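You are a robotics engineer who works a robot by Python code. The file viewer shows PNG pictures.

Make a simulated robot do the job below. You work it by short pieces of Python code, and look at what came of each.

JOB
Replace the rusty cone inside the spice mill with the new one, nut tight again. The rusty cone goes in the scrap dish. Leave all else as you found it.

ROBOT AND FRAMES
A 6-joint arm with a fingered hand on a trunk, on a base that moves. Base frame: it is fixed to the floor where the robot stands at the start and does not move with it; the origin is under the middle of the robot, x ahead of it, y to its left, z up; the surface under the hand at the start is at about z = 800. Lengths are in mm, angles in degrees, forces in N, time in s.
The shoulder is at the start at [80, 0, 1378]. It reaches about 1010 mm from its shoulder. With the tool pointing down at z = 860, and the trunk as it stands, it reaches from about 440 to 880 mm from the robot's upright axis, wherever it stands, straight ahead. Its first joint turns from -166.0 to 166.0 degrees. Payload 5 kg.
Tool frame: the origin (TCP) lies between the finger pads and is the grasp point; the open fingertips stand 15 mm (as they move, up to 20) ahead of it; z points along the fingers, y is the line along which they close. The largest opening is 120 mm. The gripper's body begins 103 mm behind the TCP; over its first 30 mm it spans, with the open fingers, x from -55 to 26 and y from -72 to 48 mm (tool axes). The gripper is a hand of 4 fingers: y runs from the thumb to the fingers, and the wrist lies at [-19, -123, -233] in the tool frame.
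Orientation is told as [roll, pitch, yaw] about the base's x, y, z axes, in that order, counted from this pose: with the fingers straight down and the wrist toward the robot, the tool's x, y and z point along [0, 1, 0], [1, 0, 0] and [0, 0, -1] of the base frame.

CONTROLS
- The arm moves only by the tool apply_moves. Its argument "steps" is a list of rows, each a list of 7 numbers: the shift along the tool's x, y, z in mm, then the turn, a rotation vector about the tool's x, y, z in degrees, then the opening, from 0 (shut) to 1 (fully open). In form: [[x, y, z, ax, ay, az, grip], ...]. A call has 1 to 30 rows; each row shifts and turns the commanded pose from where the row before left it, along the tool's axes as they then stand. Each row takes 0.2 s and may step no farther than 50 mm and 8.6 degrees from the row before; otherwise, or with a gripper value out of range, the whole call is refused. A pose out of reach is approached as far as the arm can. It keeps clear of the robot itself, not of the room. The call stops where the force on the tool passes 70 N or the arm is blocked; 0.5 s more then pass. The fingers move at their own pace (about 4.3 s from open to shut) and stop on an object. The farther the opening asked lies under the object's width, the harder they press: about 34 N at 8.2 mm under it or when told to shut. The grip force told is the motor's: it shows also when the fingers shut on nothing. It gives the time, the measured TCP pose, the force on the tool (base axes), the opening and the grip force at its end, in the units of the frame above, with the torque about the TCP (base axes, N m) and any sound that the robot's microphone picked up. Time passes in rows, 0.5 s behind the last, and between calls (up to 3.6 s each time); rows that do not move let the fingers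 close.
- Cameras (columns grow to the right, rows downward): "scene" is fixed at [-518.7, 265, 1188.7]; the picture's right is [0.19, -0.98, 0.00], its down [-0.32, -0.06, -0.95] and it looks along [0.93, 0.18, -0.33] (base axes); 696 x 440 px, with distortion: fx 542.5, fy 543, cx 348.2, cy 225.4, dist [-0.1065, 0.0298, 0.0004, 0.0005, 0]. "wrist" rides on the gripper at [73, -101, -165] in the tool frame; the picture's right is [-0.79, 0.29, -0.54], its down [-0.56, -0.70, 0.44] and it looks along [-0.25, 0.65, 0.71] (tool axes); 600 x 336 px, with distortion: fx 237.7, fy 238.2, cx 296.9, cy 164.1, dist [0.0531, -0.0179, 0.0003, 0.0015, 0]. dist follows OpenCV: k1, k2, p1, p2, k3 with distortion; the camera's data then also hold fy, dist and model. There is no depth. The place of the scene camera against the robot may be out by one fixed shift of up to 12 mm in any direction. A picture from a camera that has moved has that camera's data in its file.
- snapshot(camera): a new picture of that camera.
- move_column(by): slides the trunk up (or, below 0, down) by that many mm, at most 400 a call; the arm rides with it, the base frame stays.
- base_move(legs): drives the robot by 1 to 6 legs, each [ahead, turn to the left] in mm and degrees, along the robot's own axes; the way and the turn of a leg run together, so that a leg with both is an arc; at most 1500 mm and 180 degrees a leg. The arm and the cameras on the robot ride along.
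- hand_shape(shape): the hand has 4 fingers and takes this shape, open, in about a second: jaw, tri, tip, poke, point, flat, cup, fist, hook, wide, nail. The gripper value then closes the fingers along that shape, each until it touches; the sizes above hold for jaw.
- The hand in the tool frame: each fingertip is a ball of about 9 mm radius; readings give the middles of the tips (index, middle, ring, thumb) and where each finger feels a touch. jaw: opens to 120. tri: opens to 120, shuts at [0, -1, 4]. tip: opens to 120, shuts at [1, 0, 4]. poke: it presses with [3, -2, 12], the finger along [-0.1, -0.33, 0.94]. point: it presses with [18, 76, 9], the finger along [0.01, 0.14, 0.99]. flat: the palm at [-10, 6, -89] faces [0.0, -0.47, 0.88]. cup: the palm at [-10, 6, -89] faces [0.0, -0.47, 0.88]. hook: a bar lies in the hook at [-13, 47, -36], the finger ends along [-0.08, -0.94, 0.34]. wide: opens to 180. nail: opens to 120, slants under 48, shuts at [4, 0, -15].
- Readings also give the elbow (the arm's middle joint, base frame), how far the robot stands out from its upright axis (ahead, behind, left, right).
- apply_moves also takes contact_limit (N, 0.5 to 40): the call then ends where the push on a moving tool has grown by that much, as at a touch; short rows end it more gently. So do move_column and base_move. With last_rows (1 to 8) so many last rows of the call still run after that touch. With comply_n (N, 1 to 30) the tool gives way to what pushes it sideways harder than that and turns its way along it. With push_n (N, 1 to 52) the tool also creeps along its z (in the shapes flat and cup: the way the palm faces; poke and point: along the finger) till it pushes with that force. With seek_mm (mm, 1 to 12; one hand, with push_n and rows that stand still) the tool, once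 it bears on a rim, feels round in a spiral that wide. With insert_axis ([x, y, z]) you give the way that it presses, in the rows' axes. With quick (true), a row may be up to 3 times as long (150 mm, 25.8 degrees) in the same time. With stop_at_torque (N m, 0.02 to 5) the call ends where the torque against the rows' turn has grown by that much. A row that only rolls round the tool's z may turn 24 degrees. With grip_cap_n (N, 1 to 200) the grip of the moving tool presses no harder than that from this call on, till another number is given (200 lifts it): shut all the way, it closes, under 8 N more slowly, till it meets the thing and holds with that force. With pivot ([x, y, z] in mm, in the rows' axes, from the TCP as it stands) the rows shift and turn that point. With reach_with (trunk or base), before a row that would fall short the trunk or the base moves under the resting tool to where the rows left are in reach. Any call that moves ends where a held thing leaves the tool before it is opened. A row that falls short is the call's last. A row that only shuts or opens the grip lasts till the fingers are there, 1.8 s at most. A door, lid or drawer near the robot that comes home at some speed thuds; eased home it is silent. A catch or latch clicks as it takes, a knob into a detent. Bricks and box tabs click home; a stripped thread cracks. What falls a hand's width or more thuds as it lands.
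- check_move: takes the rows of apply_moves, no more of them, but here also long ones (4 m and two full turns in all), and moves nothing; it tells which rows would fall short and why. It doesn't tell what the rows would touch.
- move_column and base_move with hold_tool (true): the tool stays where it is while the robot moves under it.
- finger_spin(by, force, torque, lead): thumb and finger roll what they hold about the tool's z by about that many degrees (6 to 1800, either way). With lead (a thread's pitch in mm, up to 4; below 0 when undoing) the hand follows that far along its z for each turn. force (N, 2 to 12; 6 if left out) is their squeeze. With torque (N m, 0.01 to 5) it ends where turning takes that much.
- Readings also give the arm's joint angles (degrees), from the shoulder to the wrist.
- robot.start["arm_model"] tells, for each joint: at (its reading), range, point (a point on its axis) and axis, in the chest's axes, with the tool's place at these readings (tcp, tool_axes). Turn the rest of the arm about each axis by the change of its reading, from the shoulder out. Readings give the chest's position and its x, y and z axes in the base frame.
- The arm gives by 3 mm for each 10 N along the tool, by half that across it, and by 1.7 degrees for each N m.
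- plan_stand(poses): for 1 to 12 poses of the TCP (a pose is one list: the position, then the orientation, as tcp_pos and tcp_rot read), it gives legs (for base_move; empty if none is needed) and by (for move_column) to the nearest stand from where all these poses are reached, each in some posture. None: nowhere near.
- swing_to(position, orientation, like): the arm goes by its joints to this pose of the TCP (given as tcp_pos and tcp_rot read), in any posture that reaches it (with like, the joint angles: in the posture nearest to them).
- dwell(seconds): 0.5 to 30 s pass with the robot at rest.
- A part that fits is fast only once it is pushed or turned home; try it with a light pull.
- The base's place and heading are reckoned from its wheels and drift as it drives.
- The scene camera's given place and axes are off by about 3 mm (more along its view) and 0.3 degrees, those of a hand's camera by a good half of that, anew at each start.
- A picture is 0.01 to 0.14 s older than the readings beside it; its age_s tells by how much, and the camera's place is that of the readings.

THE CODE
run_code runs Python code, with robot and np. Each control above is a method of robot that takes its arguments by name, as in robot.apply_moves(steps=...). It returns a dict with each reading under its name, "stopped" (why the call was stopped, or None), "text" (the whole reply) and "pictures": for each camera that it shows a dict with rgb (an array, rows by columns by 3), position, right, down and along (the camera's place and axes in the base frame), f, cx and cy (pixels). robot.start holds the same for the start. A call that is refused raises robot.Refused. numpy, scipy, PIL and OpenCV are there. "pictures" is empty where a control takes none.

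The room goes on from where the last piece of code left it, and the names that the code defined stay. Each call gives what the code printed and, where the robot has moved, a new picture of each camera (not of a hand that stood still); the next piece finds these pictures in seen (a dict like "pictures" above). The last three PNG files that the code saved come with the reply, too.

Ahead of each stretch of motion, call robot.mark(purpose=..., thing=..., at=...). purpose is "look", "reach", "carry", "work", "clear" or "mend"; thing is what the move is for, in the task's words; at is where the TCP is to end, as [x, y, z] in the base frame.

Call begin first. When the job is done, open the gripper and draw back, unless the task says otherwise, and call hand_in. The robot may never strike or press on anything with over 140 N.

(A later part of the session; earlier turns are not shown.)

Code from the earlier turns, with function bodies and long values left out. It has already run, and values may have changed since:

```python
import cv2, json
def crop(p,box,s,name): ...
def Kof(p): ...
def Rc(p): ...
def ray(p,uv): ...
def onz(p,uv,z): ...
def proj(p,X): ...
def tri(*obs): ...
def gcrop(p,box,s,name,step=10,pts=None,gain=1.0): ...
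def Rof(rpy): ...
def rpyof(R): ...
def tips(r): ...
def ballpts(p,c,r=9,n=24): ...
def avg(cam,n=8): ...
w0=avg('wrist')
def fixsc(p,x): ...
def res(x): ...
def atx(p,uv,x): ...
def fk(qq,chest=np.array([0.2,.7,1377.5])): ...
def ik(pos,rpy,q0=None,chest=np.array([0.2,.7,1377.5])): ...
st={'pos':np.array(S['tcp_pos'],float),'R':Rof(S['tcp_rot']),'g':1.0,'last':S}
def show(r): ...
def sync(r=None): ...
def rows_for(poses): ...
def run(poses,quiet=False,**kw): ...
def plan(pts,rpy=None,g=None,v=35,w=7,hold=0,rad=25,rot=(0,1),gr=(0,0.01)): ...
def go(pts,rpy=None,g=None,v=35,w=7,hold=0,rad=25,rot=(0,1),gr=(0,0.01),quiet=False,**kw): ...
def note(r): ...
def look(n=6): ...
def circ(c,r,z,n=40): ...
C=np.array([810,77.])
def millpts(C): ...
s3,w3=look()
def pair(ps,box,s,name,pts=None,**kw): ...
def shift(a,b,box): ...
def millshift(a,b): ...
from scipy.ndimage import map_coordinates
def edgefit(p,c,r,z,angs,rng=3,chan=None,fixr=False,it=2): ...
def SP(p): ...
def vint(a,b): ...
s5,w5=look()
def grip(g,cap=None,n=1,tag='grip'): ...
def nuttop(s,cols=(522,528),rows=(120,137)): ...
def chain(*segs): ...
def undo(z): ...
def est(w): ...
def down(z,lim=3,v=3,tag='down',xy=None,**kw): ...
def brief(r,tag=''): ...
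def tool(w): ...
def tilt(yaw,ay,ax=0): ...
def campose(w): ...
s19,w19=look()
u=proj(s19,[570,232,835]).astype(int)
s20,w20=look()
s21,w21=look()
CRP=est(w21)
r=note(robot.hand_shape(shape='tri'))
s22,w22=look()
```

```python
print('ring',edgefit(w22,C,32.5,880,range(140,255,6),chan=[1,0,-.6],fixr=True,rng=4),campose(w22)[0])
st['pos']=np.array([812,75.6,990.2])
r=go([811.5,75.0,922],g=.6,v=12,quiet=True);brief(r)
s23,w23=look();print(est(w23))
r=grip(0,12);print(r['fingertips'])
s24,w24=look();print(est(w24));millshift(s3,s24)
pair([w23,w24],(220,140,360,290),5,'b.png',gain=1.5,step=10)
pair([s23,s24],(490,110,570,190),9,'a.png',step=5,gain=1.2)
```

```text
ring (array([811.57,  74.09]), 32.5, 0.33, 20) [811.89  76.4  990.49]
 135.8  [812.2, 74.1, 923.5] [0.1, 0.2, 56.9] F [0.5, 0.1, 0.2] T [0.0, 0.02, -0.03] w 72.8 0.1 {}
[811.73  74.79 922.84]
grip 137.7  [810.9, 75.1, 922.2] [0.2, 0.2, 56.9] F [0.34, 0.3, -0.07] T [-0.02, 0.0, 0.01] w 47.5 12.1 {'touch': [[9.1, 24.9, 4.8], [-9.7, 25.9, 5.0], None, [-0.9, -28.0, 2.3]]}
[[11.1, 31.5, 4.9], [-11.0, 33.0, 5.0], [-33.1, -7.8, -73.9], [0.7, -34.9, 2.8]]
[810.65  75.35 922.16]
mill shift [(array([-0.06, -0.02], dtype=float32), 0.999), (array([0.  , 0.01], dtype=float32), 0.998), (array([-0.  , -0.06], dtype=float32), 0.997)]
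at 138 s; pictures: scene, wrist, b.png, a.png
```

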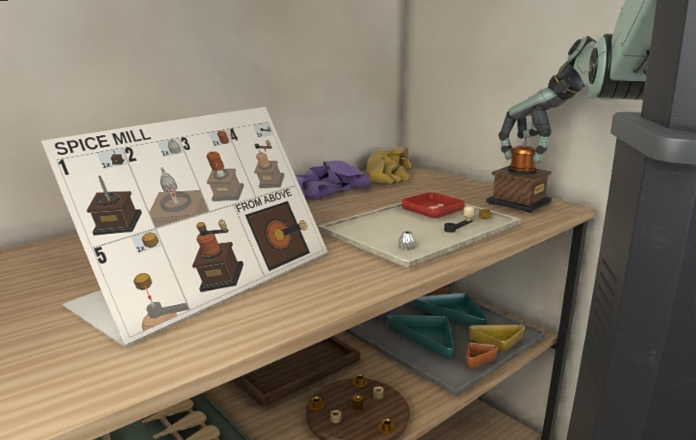

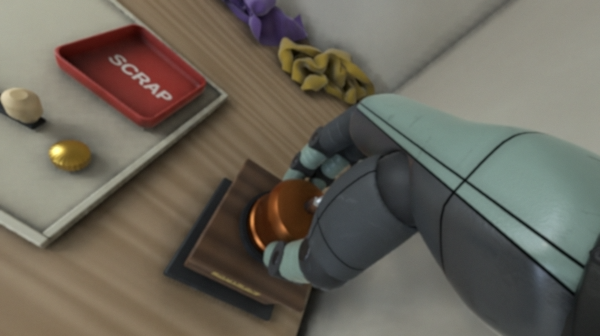

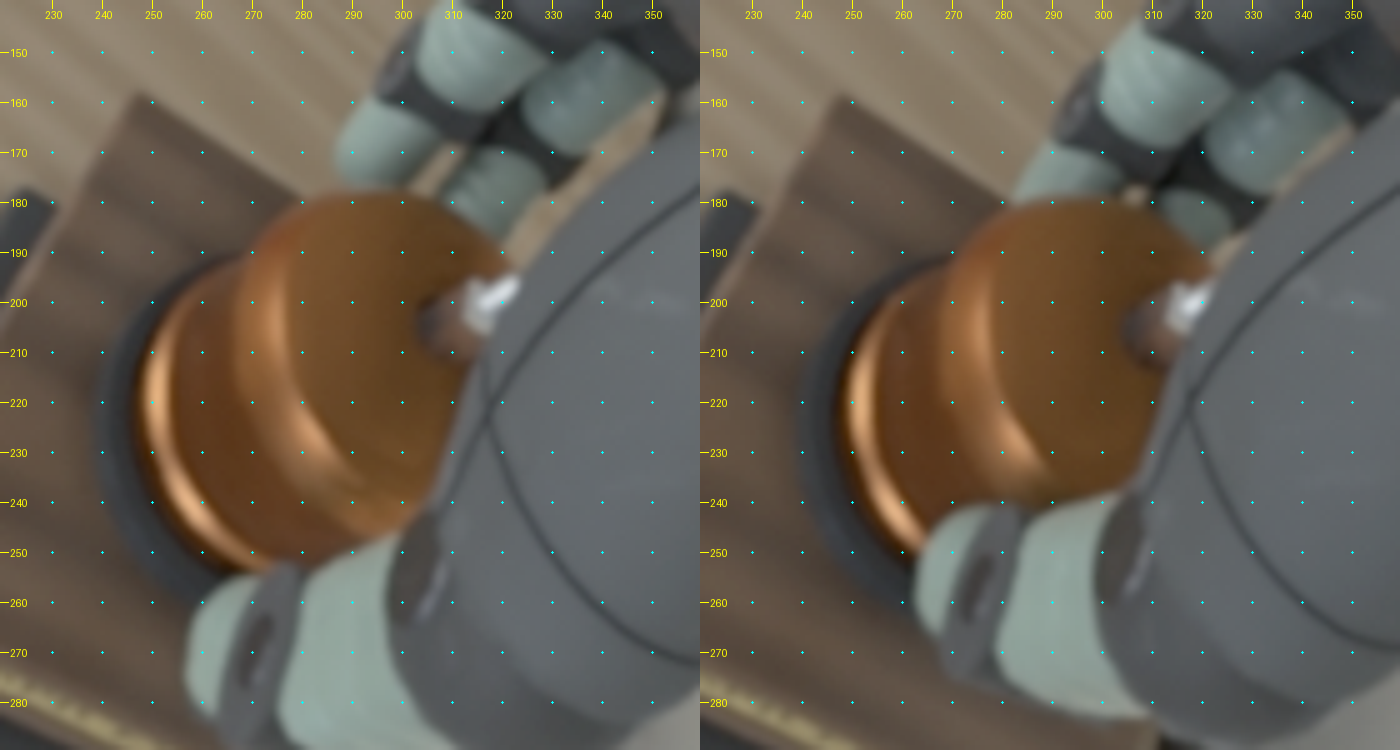

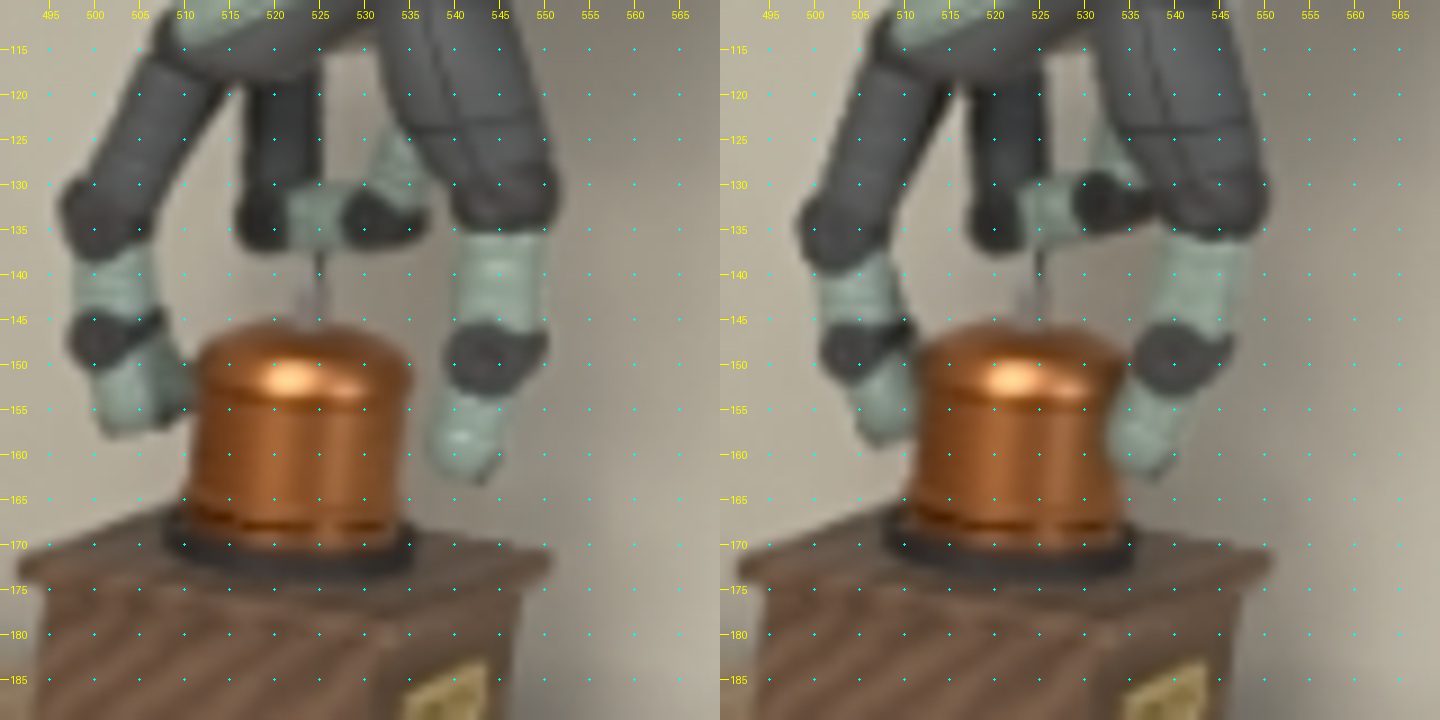

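```python
robot.mark(purpose='carry',thing='copper housing, to the tray',at=[567,375,848])
r=go([811.5,75.0,952],v=5,quiet=True,contact_limit=7);brief(r,'lift')
s25,w25=look();print(est(w25));millshift(s3,s25)
pair([w24,w25],(220,140,360,290),5,'b.png',gain=1.5,step=10)
pair([s24,s25],(490,110,570,190),9,'a.png',step=5,gain=1.2)
```

```text
lift 139.7  [811.6, 75.7, 953.7] [0.2, 0.2, 56.9] F [-0.7, -0.4, -2.5] T [0.02, -0.02, -0.02] w 47.4 12.4 {'touch': [[9.0, 25.1, 4.6], [-9.8, 26.2, 5.1], None, [-1.2, -27.7, 2.9]]}
[812.04  75.96 953.71]
mill shift [(array([-0.04,  0.  ], dtype=float32), 0.999), (array([0.02, 0.03], dtype=float32), 0.998), (array([-0.04, -0.03], dtype=float32), 0.998)]
at 140 s; pictures: scene, wrist, b.png, a.png
```

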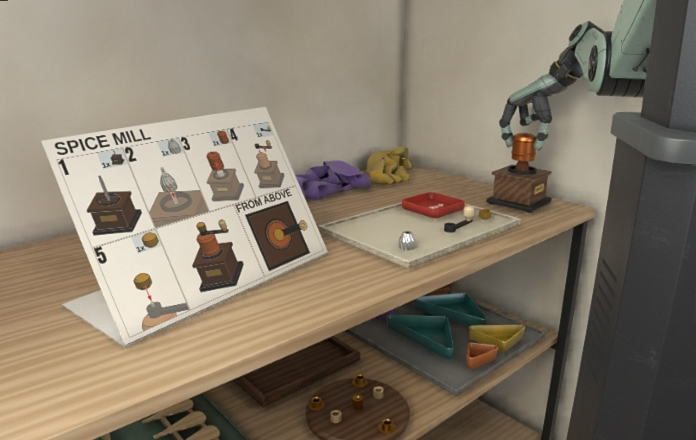

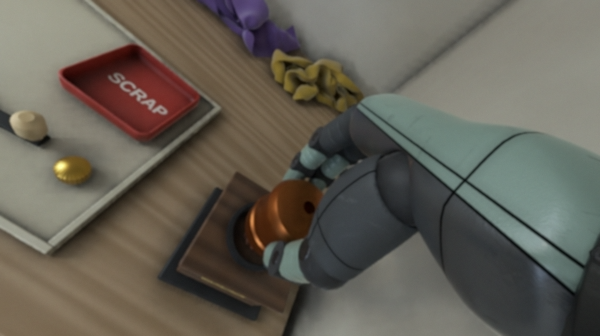

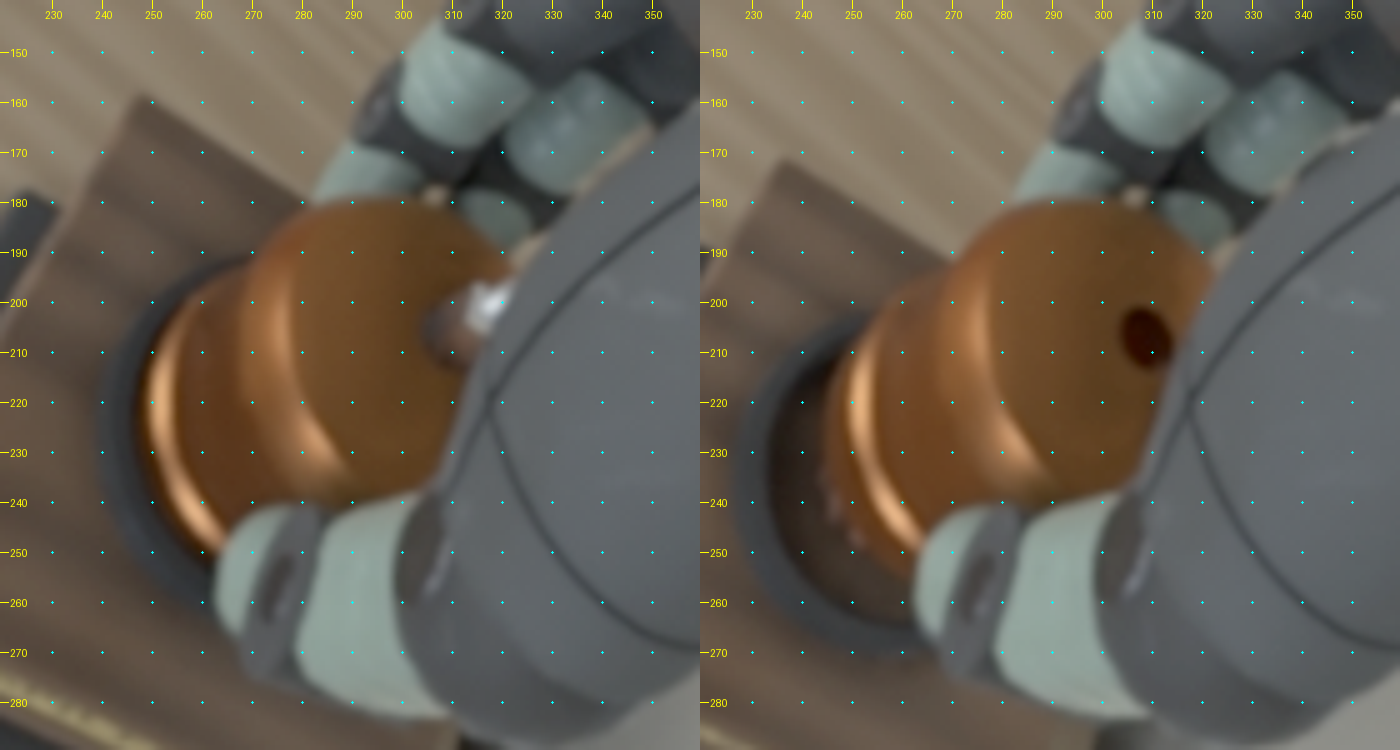

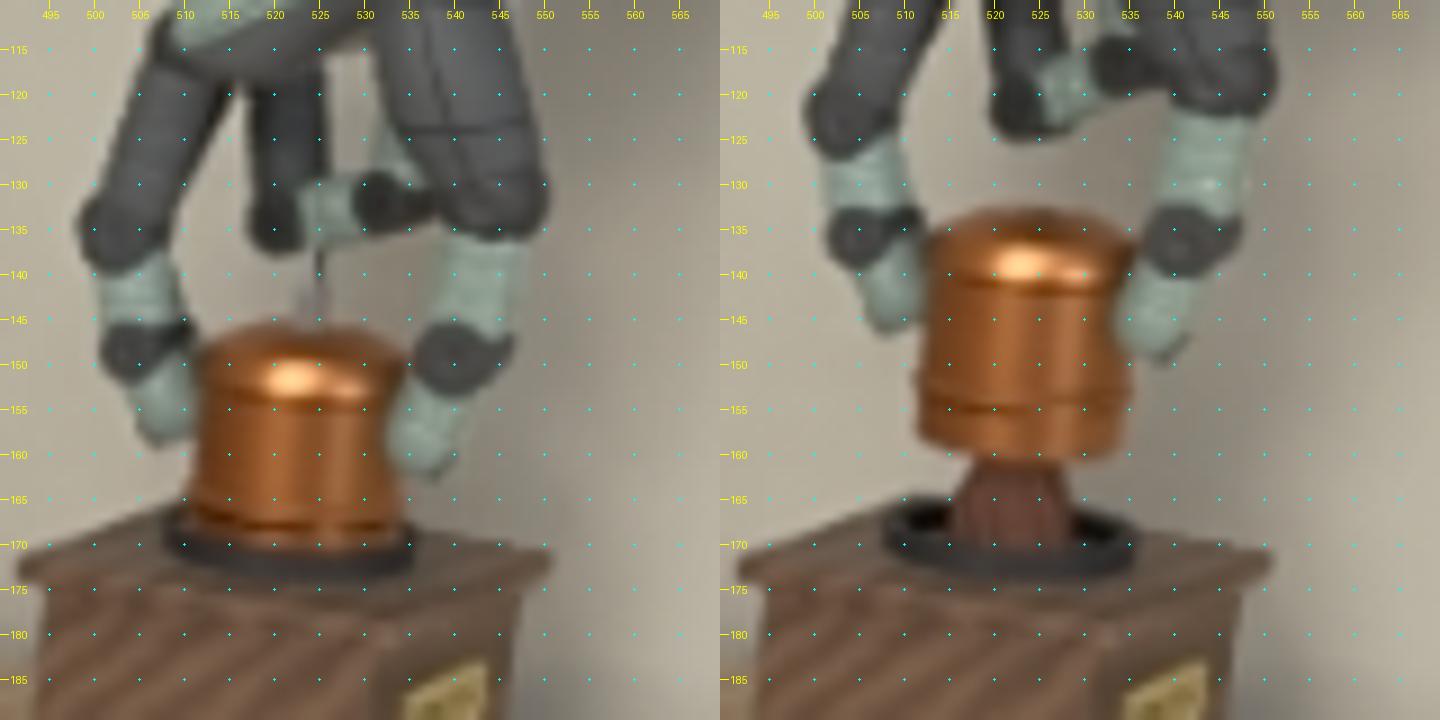

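```python
ps=chain(dict(pts=[811.5,75,1022],v=20))[:-1]
keep=dict(st);st['pos']=ps[-1][0]
ps+=plan([[811.5,75,1045],[700,220,1020],[584,369,940],[584,369,862]],v=38,rad=50);st.update(keep)
print(np.array([p[0] for p in ps])[:10])
r=run(ps,quiet=True);brief(r)
r=down(840,lim=3,v=2.5)
s26,w26=look();print(est(w26));millshift(s3,s26)
pair([w25,w26],(220,140,360,290),5,'b.png',gain=1.5,step=10)
u=proj(s26,[584,369,835]).astype(int)
pair([s26],(u[0]-40,u[1]-30,u[0]+40,u[1]+30),12,'a.png',step=5,gain=1.1)
```

```text
[[ 811.5    75.    957.98]
 [ 811.5    75.    969.93]
 [ 811.5    75.    987.  ]
 [ 811.5    75.   1004.07]
 [ 811.5    75.   1016.02]
 [ 809.67   77.38 1028.06]
 [ 796.54   94.46 1038.95]
 [ 774.83  122.68 1036.78]
 [ 753.22  150.79 1031.93]
 [ 731.61  178.9  1027.09]]
 144.2  [586.1, 366.4, 861.3] [0.2, 0.3, 56.9] F [-0.5, -0.7, -2.5] T [0.0, 0.01, 0.01] w 47.3 11.9 {'touch': [[8.2, 25.2, 6.0], [-10.1, 25.9, 4.9], None, [-0.9, -28.5, 2.6]]}
down 146.3 stopped in row 8: the force on the tool changed by as much as was aske [584.8, 368.9, 849.2] [0.2, 0.3, 56.9] F [-0.6, -0.9, -0.5] T [-0.01, 0.0, 0.03] w 46.9 11.7 {'touch': [[8.4, 24.5, 5.1], [-10.1, 27.0, 4.9], None, [-0.7, -27.3, 3.5]]}
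[584.7  369.22 848.59]
Traceback (most recent call last):
  File "code37", line 8, in <module>
    s26,w26=look();print(est(w26));millshift(s3,s26)
                                   ~~~~~~~~~^^^^^^^^
  File "code11", line 13, in millshift
    def millshift(a,b): print('mill shift',[shift(a,b,bx) for bx in [(482,165,503,208),(520,195,540,214),(530,180,556,206)]])
                                            ~~~~~^^^^^^^^
  File "code11", line 12, in shift
    cc,M=cv2.findTransformECC(A,B,np.eye(2,3,dtype=np.float32),cv2.MOTION_TRANSLATION,(3,100,1e-6),None,1);return M[:,2],round(cc,3)
         ~~~~~~~~~~~~~~~~~~~~^^^^^^^^^^^^^^^^^^^^^^^^^^^^^^^^^^^^^^^^^^^^^^^^^^^^^^^^^^^^^^^^^^^^^^^^^^^^^
cv2.error: OpenCV(4.12.0) /io/opencv/modules/video/src/ecc.cpp:589: error: (-7:Iterations do not converge) The algorithm stopped before its convergence. The correlation is going to be minimized. Images may be uncorrelated or non-overlapped in function 'findTransformECC'
at 146 s; pictures: scene, wrist
```

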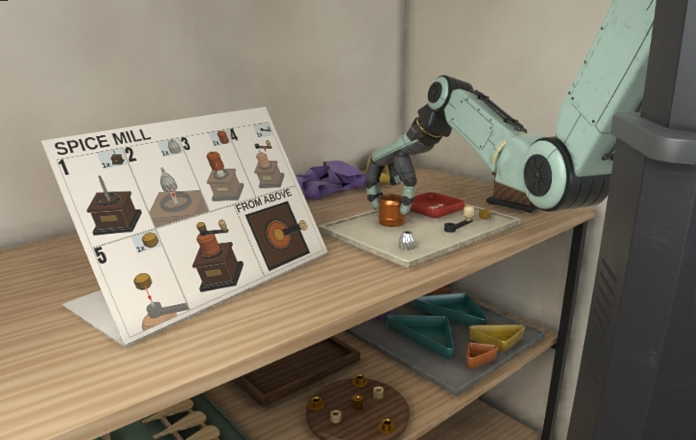

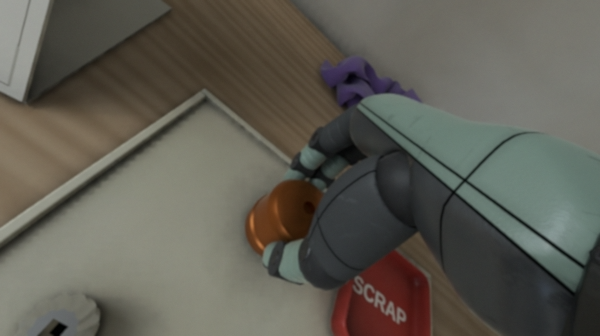

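```python
def millshift(a,b):
    o=[]
    for bx in [(482,175,503,208),(520,195,540,214),(530,180,556,206)]:
        try:o.append(shift(a,b,bx))
        except Exception: o.append(None)
    print('mill shift',o)
robot.mark(purpose='clear',thing='copper housing',at=[584,369,910])
r=grip(.6)
s27,w27=look();HP=est(w27);print(HP)
robot.mark(purpose='reach',thing='rusty cone',at=[812,75,904])
r=go([[584,369,950],[720,195,1015],[811.5,75,1018],[811.5,75,975]],[0,0,57],g=.44,gr=(.2,.21),v=44,rad=45,quiet=True);brief(r)
s28,w28=look(10);print(est(w28));millshift(s3,s28)
pair([w26,w27],(220,140,360,290),5,'c.png',gain=1.5,step=10)
pair([w28],(220,180,320,280),11,'b.png',gain=1.6,step=5)
pair([s28],(495,115,555,180),16,'a.png',step=5,gain=1.2)
```

```text
grip 147.8  [584.9, 369.0, 849.0] [0.2, 0.2, 56.9] F [0.05, 0.0, -0.2] T [-0.02, -0.03, -0.02] w 72.8 0.1 {}
[584.78 369.29 848.41]
 151.1  [811.5, 76.0, 974.7] [0.2, 0.2, 56.9] F [-1.2, -0.7, -0.6] T [0.02, 0.0, 0.0] w 52.7 0.0 {}
[811.72  76.18 974.6 ]
mill shift [(array([-0.03,  0.01], dtype=float32), 0.999), (array([0.01, 0.02], dtype=float32), 0.999), (array([-0.07,  0.01], dtype=float32), 0.996)]
at 151 s; pictures: scene, wrist, c.png, b.png, a.png
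```

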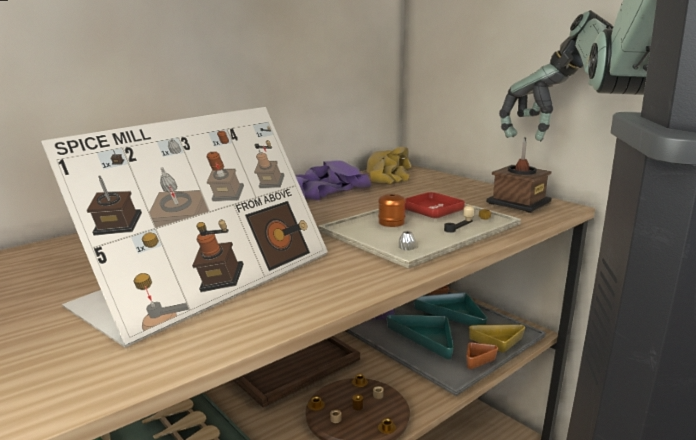

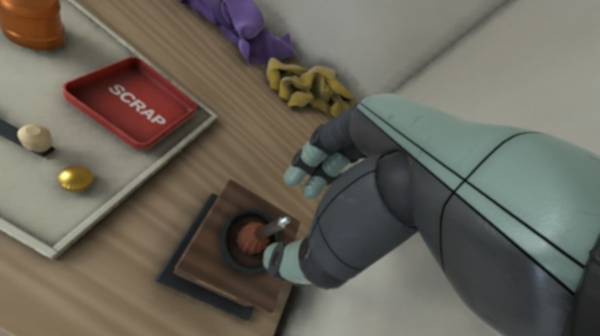

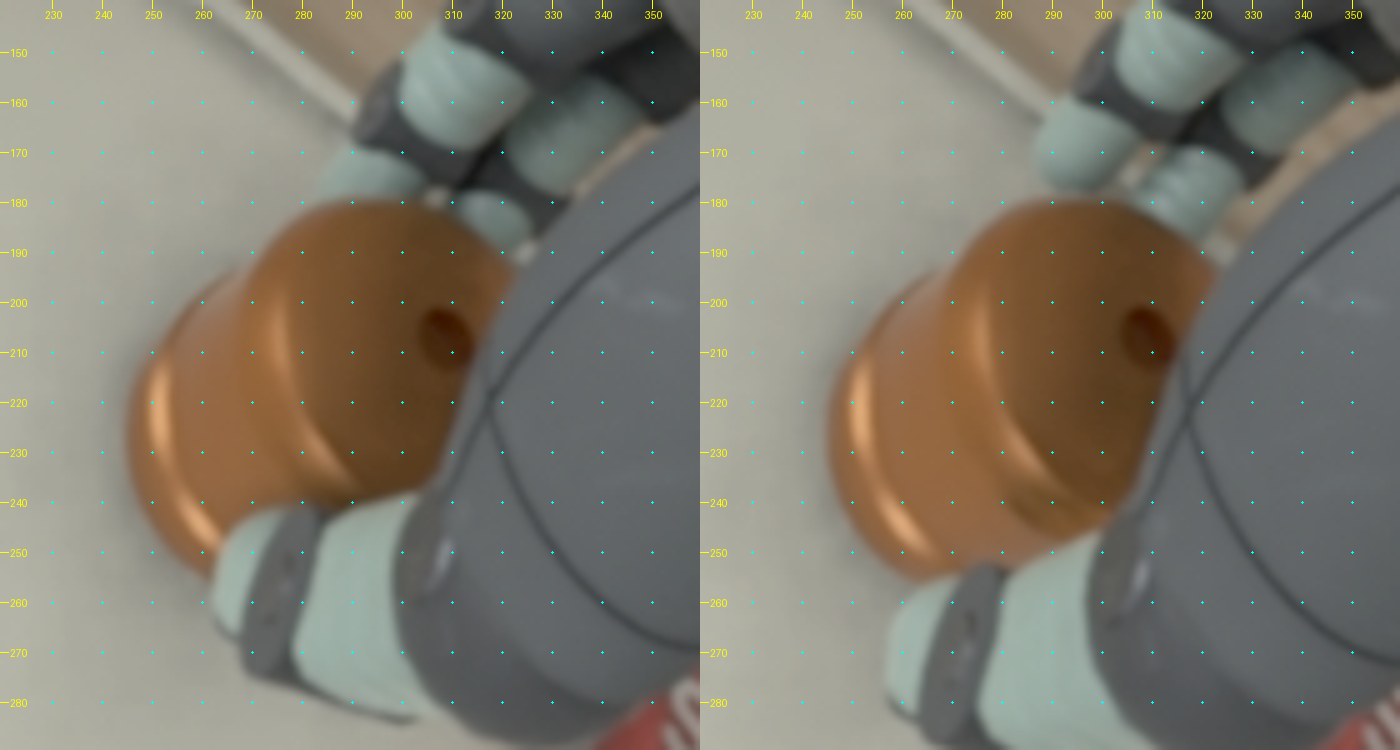

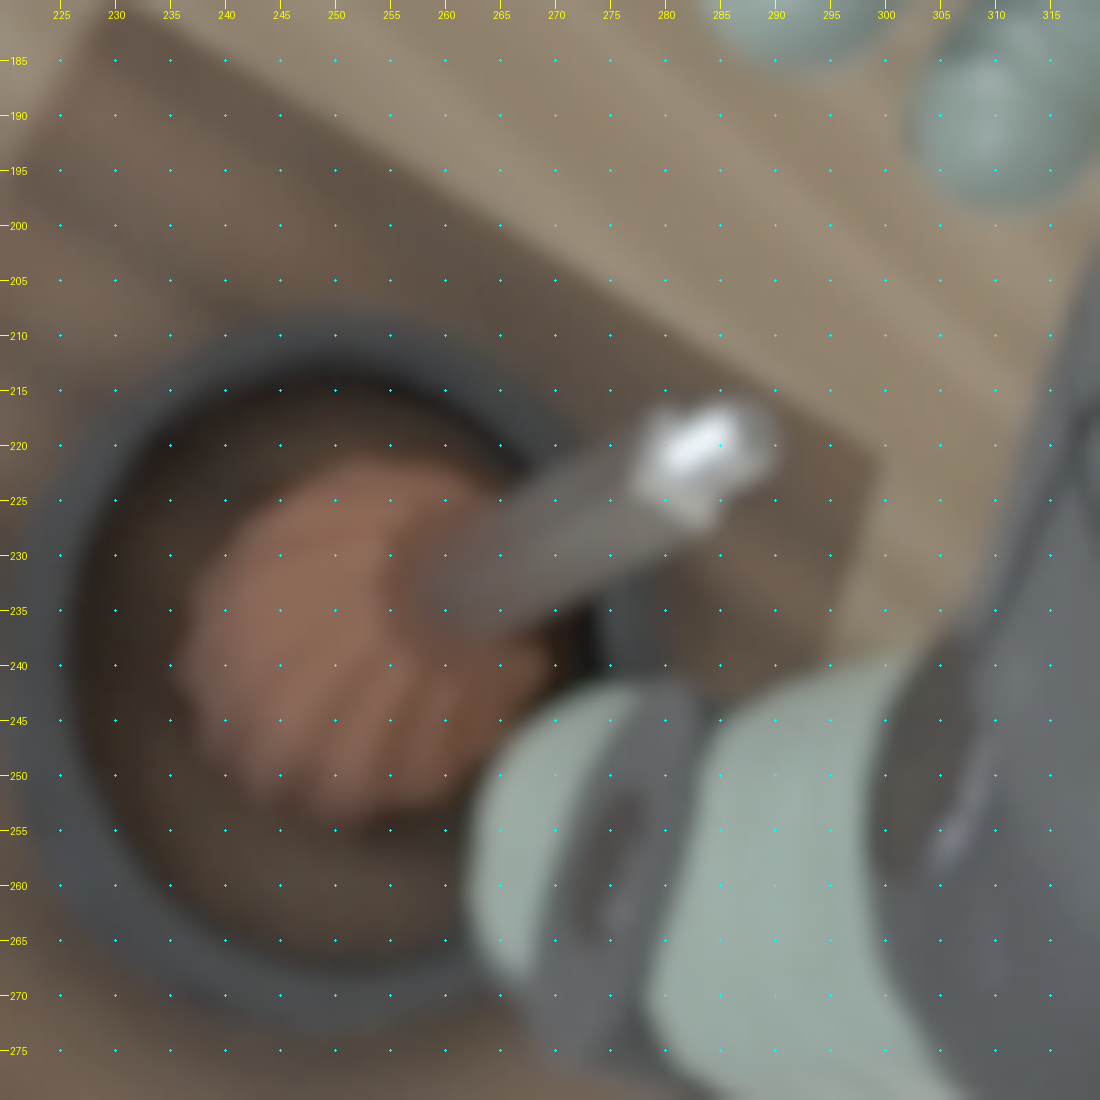

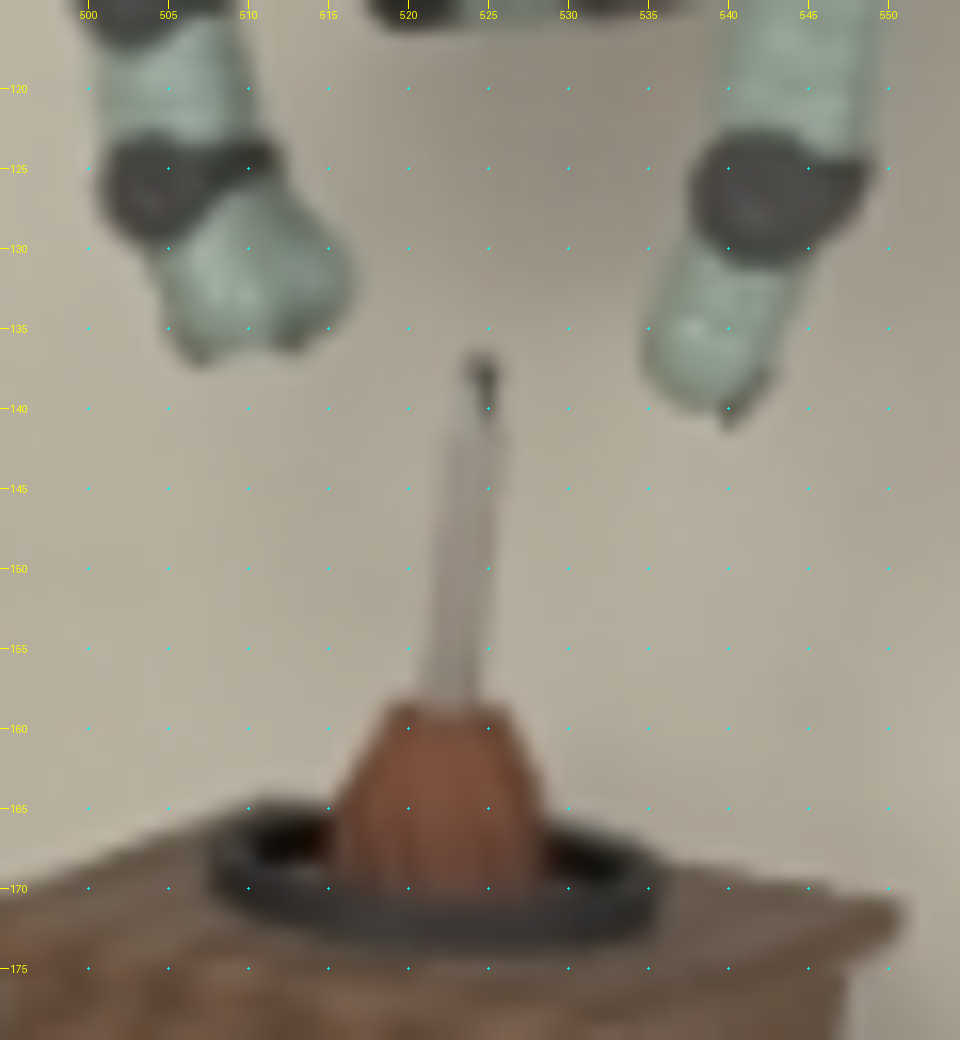

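```python
A=np.array([812,75.2])
def zat(s,v,xy=A):
    zs=np.linspace(790,1060,541);return round(float(np.interp(-v,-proj(s,np.c_[np.tile(xy,(541,1)),zs])[:,1],zs)),1)
print({n:zat(s28,v) for n,v in dict(tip=136.5,sq=141.5,ctop=159,taper=165.5,ring=167.8).items()}, proj(s28,[*A,966]),proj(s28,[*A,912]))
def ringfit(w,angs=range(0,230,5),c=A): return edgefit(w,c,27.5,888.5,angs,chan=[.3,.3,1],rng=3)
print('ring in',ringfit(w28),campose(w28)[0])
def linefit(p,a,b,z,rng=3,n=30,chan=None):
    a=onz(p,a,z);b=onz(p,b,z);d=(b-a)/np.linalg.norm(b-a);nn=np.array([-d[1],d[0],0]);E=[]
    for t in np.linspace(0,1,n):
        X=a+(b-a)*t+np.outer(np.arange(-rng,rng,.05),nn);uv=proj(p,X)
        v=np.array([map_coordinates(SP(p)[k],[uv[:,1],uv[:,0]],order=3,prefilter=False) for k in range(3)]).T
        E.append(X[np.linalg.norm(np.gradient(v,axis=0),axis=1).argmax(),:2])
    E=np.array(E);vx,vy,x0,y0=cv2.fitLine(E.astype(np.float32),cv2.DIST_HUBER,0.3,.001,.001).ravel()
    return np.array([x0,y0]),np.array([vx,vy]),round(float(np.degrees(np.arctan2(vy,vx))),2)
print(linefit(w28,(235,182.5),(280,209.5),881))
print(linefit(w5,(210,186),(255,191),881),linefit(w3,(205,207),(260,182),881))
def sqfit(p,cs,z):
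    cs=np.array(cs,float);L=[]
    for i in range(4):
        a,b=cs[i],cs[(i+1)%4];L.append(linefit(p,tuple(a+(b-a)*.28),tuple(a+(b-a)*.72),z,rng=1.8,n=12))
    P=[]
    for i in range(4):
        (p1,d1,_),(p2,d2,_)=L[i-1],L[i];t=np.linalg.solve(np.c_[d1,-d2],p2-p1);P.append(p1+t[0]*d1)
    P=np.array(P);c=P.mean(0);zc=(P-c)@[1,1j]
    return c,round(float(np.degrees(np.angle(-(zc**4).sum()))/4),1),[round(float(np.linalg.norm(P[i]-P[i-1])),2) for i in range(4)],[l[2] for l in L]
print('newcone',tri((w19,(145.8,102.2)),(w21,(151.5,86.5)),(w0,(91.1,256.7)),(s28,(407,231.8))))
for z in (836,837.5):
  print(sqfit(w19,[(137,101),(145.3,96),(154.7,103.6),(146.7,108.8)],z))
  print(sqfit(w21,[(141.7,84.5),(150.7,79.7),(161,88.2),(152.4,93.5)],z))
  print(sqfit(w0,[(86,255.3),(94.6,252),(96.3,258.2),(87.8,261.6)],z))
```

```text
{'tip': 966.5, 'sq': 954.4, 'ctop': 911.5, 'taper': 895.4, 'ring': 889.6} [525.1 136.7] [523.13 158.8 ]
ring in (array([809.84,  75.18]), np.float64(28.62), 0.41, 42) [811.93  76.37 974.5 ]
(array([834.02, 123.39], dtype=float32), array([ 0.85, -0.53], dtype=float32), -31.85)
(array([870.92,  67.57], dtype=float32), array([0.53, 0.85], dtype=float32), 57.71) (array([848.59, 115.54], dtype=float32), array([ 0.85, -0.53], dtype=float32), -31.92)
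newcone (array([448.11, 324.87, 837.32]), [0.7, 1.0, 1.2, 0.6])
(array([448.17, 325.02], dtype=float32), -39.0, [6.92, 6.73, 6.99, 6.87], [51.84, -38.91, 51.24, -40.03])
(array([447.41, 325.39], dtype=float32), -38.1, [7.1, 6.75, 6.84, 6.8], [49.76, -36.84, 51.98, -37.3])
(array([449.3 , 325.82], dtype=float32), -38.7, [7.21, 7.66, 7.11, 6.65], [-39.33, 47.47, -38.66, 55.57])
(array([448.03, 323.9 ], dtype=float32), -38.8, [6.85, 6.72, 6.92, 6.77], [51.88, -38.92, 51.3, -39.36])
(array([447.26, 324.13], dtype=float32), -38.0, [7.03, 6.69, 6.79, 6.74], [49.73, -36.36, 51.76, -36.84])
(array([449.14, 325.59], dtype=float32), -38.7, [7.19, 7.63, 7.07, 6.63], [-39.34, 47.53, -38.45, 55.57])
at 151 s; pictures: none, as the robot has not moved
```

```python
r=go([811.5,74.7,912],[0,0,58],g=.38,v=16,quiet=True);brief(r)
r=down(901,lim=2,v=2)
s29,w29=look();print(est(w29),r['fingertips'])
pair([w29],(235,160,335,280),8,'b.png',gain=1.6,step=5)
pair([s29],(495,115,555,180),14,'a.png',step=5,gain=1.2)
```

```text
152.8  [811.3, 75.7, 912.7] [-0.1, -0.1, 58.0] F [-0.3, 0.8, 0.6] T [-0.04, 0.0, 0.02] w 44.7 0.1 {}
down 154.7 stopped in row 6: the force on the tool changed by as much as was aske [811.0, 75.2, 903.0] [-0.2, -0.2, 58.0] F [0.1, 0.7, 1.8] T [0.03, -0.08, -0.01] w 44.8 0.0 {'touch': [None, [-15.7, 28.9, 15.3], None, None]}
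[811.53  75.87 903.57] [[11.5, 31.6, 4.8], [-10.8, 31.9, 4.4], [-33.1, -8.4, -65.9], [0.4, -32.7, 4.4]]
at 155 s; pictures: scene, wrist, b.png, a.png
```

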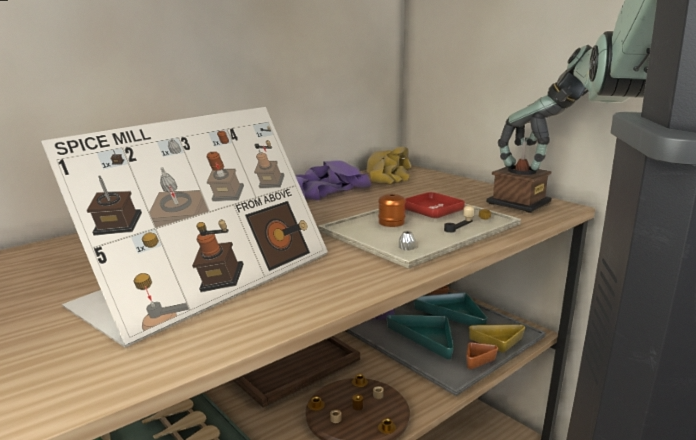

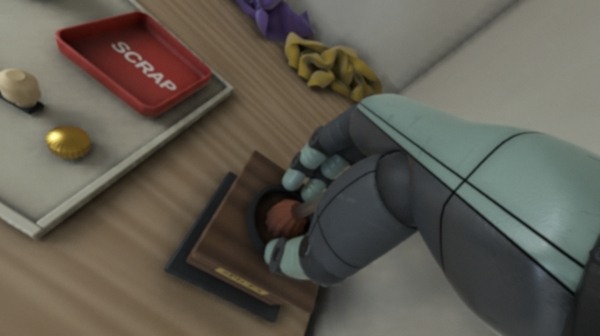

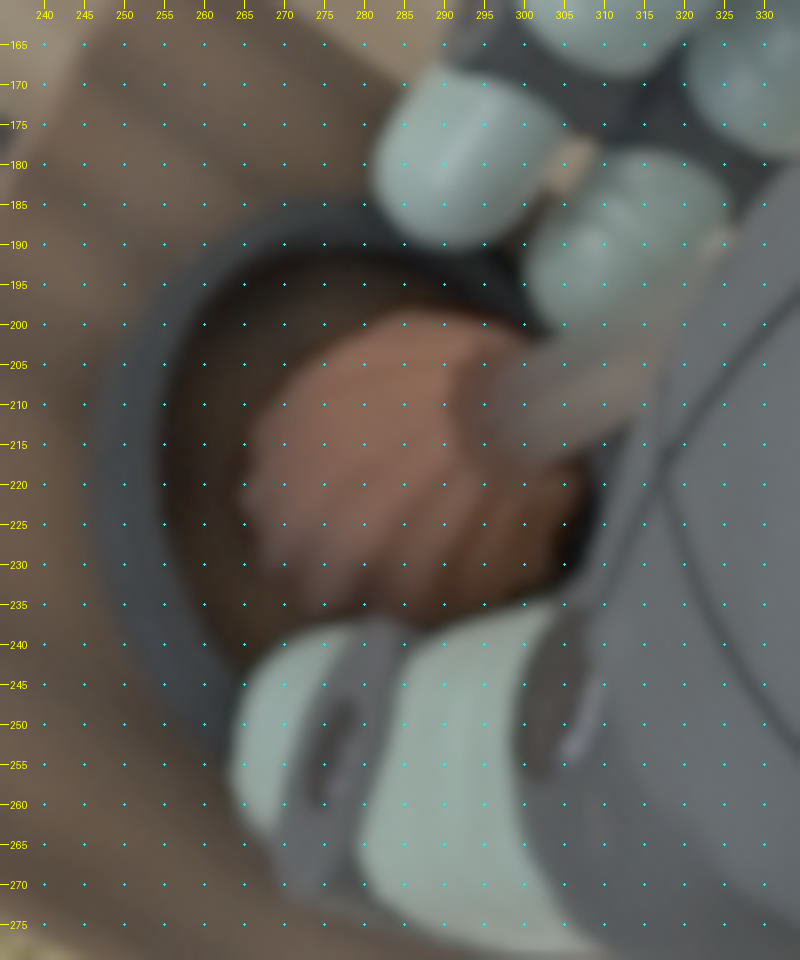

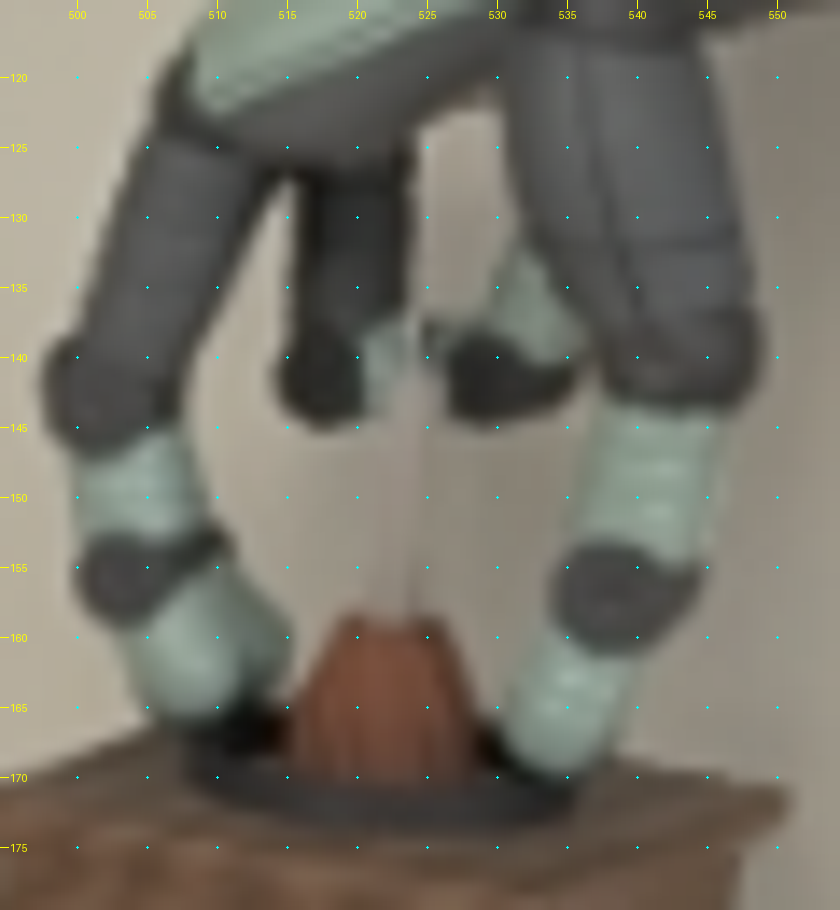

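```python
r=grip(0,9);print(r['fingertips'])
s30,w30=look();print(est(w30))
robot.mark(purpose='carry',thing='rusty cone, to the scrap dish',at=[696,286,835])
r=go([811.5,74.7,930],v=5,quiet=True,contact_limit=8);brief(r,'lift');print(r['fingertips'])
s31,w31=look();print(est(w31))
pair([w30,w31],(235,160,335,280),7,'b.png',gain=1.6,step=5)
pair([s30,s31],(495,115,555,180),12,'a.png',step=5,gain=1.2)
```

```text
grip 156.6  [810.9, 75.1, 903.0] [-0.1, -0.1, 58.0] F [-0.31, -0.45, 2.05] T [-0.03, 0.01, 0.01] w 23.3 7.7 {'touch': [[6.5, 14.0, 7.4], [-7.6, 14.5, 6.9], None, [-1.1, -16.4, 7.2]]}
[[11.1, 18.5, 5.8], [-11.3, 19.6, 5.1], [-33.3, -8.0, -70.8], [-0.4, -23.0, 3.3]]
[811.37  75.76 903.57]
lift 158.4 stopped in row 8: the held thing left the tool; the commanded pose is  [813.2, 74.9, 929.0] [-0.1, -0.1, 58.0] F [-1.5, -1.5, -0.1] T [0.0, 0.03, -0.02] w 13.3 9.4 {'touch': [None, None, None, [0.5, -2.3, 1.7]]}
[[10.7, 12.9, 4.1], [-12.1, 12.8, 2.9], [-33.3, -6.4, -77.0], [1.6, -11.7, 1.6]]
[812.22  74.67 928.34]
at 159 s; pictures: scene, wrist, b.png, a.png
```

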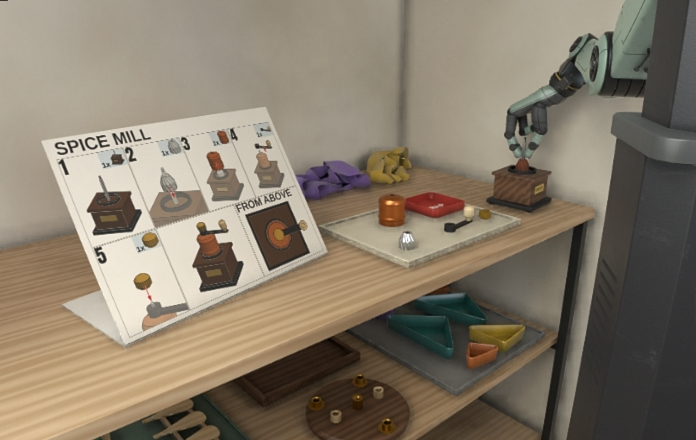

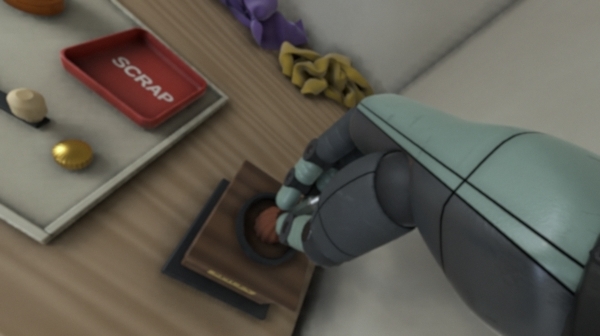

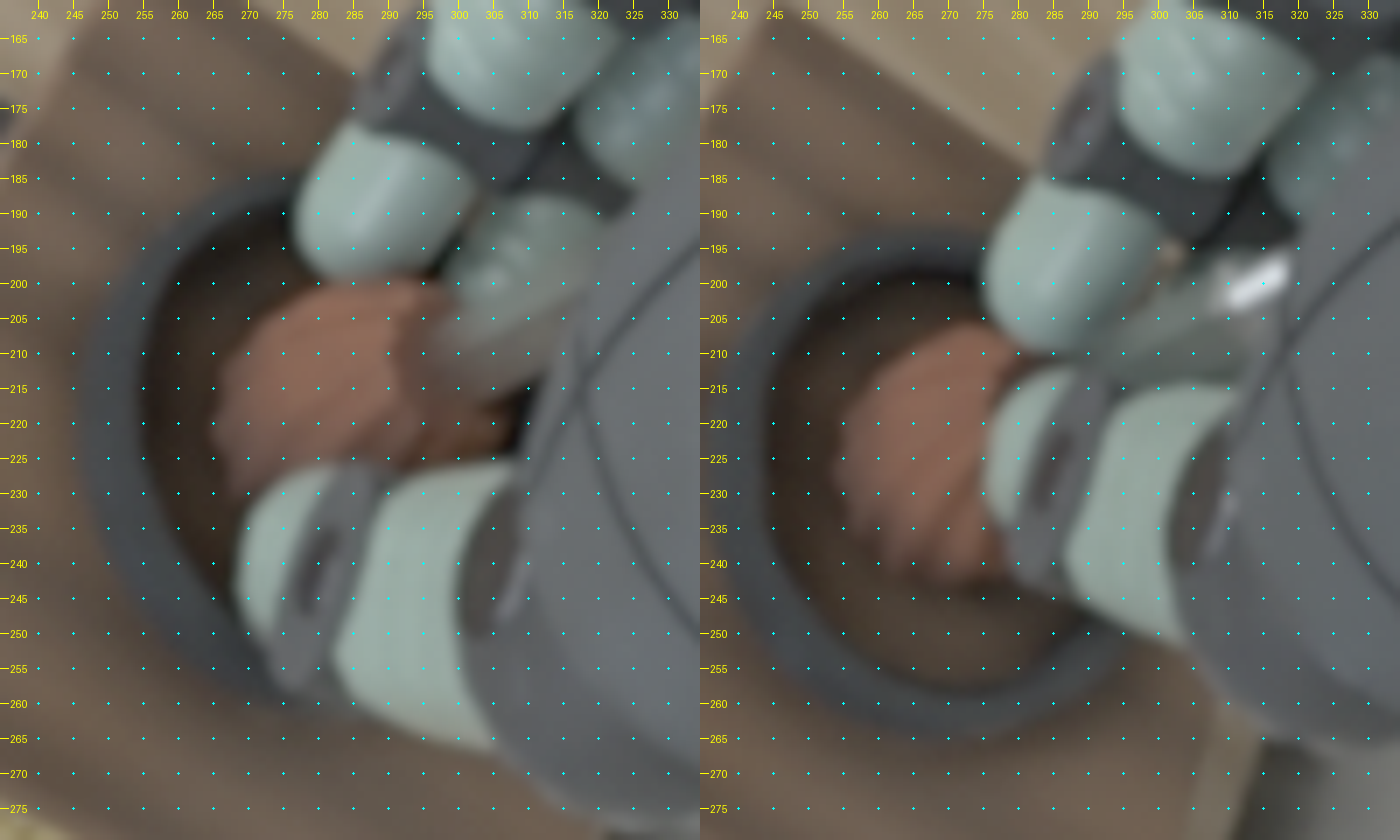

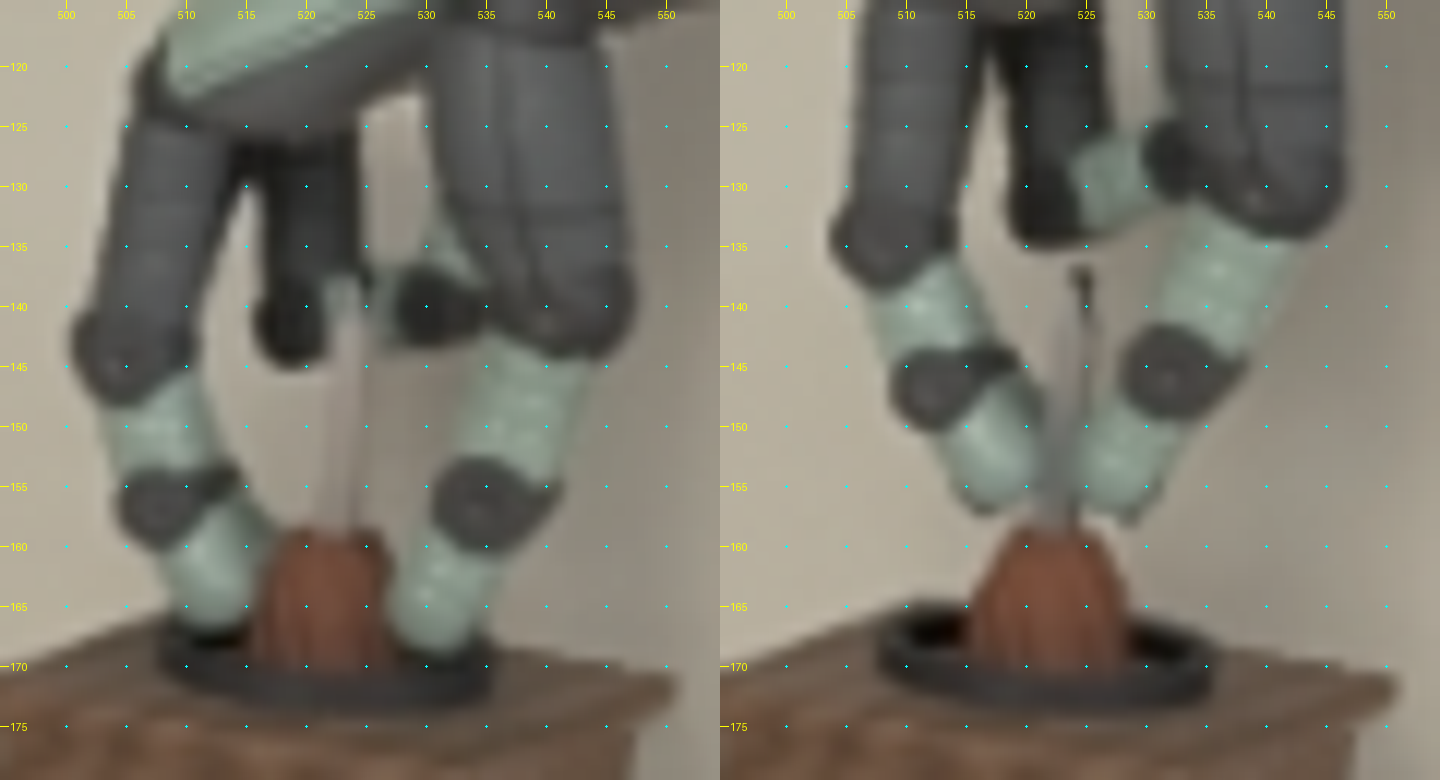

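```python
print(r['stopped'])
st['pos']=np.array([812.0,74.7,929.0]);st['R']=Rof([0,0,58])
robot.mark(purpose='mend',thing='rusty cone: grip it lower',at=[810.5,73.6,899])
r=grip(.215);print(r['fingertips'])
r=go([810.7,73.5,909],v=8,quiet=True);brief(r)
r=down(895,lim=6,v=2)
s32,w32=look();print(est(w32),r['fingertips'])
pair([w30,w32],(235,160,335,280),7,'b.png',gain=1.6,step=5)
pair([s30,s32],(500,145,545,180),16,'a.png',step=5,gain=1.2)
```

```text
stopped in row 8: the held thing left the tool; the commanded pose is now the measured one
grip 159.7  [812.9, 76.3, 928.5] [-0.1, -0.1, 58.2] F [-0.64, -1.14, -0.38] T [0.01, -0.03, -0.02] w 25.8 0.0 {}
[[10.6, 22.9, 4.4], [-10.6, 22.3, 4.7], [-32.5, -9.0, -65.5], [-0.5, -23.1, 3.1]]
 161.2  [811.2, 74.8, 908.6] [-0.1, -0.1, 58.0] F [0.3, 0.9, 0.1] T [0.01, -0.01, 0.0] w 25.6 0.2 {}
down 163.2 stopped in row 7: the force on the tool changed by as much as was aske [810.7, 74.3, 902.7] [-0.2, 0.0, 58.0] F [1.8, 1.1, 2.1] T [-0.08, 0.0, -0.02] w 23.7 0.0 {'touch': [[5.4, 15.2, 6.4], [-5.8, 16.0, 6.3], None, [0.3, -19.8, 9.1]]}
[810.8   74.62 902.52] [[10.6, 22.9, 4.4], [-11.8, 22.5, 4.8], [-32.7, -8.4, -65.0], [-0.2, -22.8, 3.6]]
at 163 s; pictures: scene, wrist, b.png, a.png
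```

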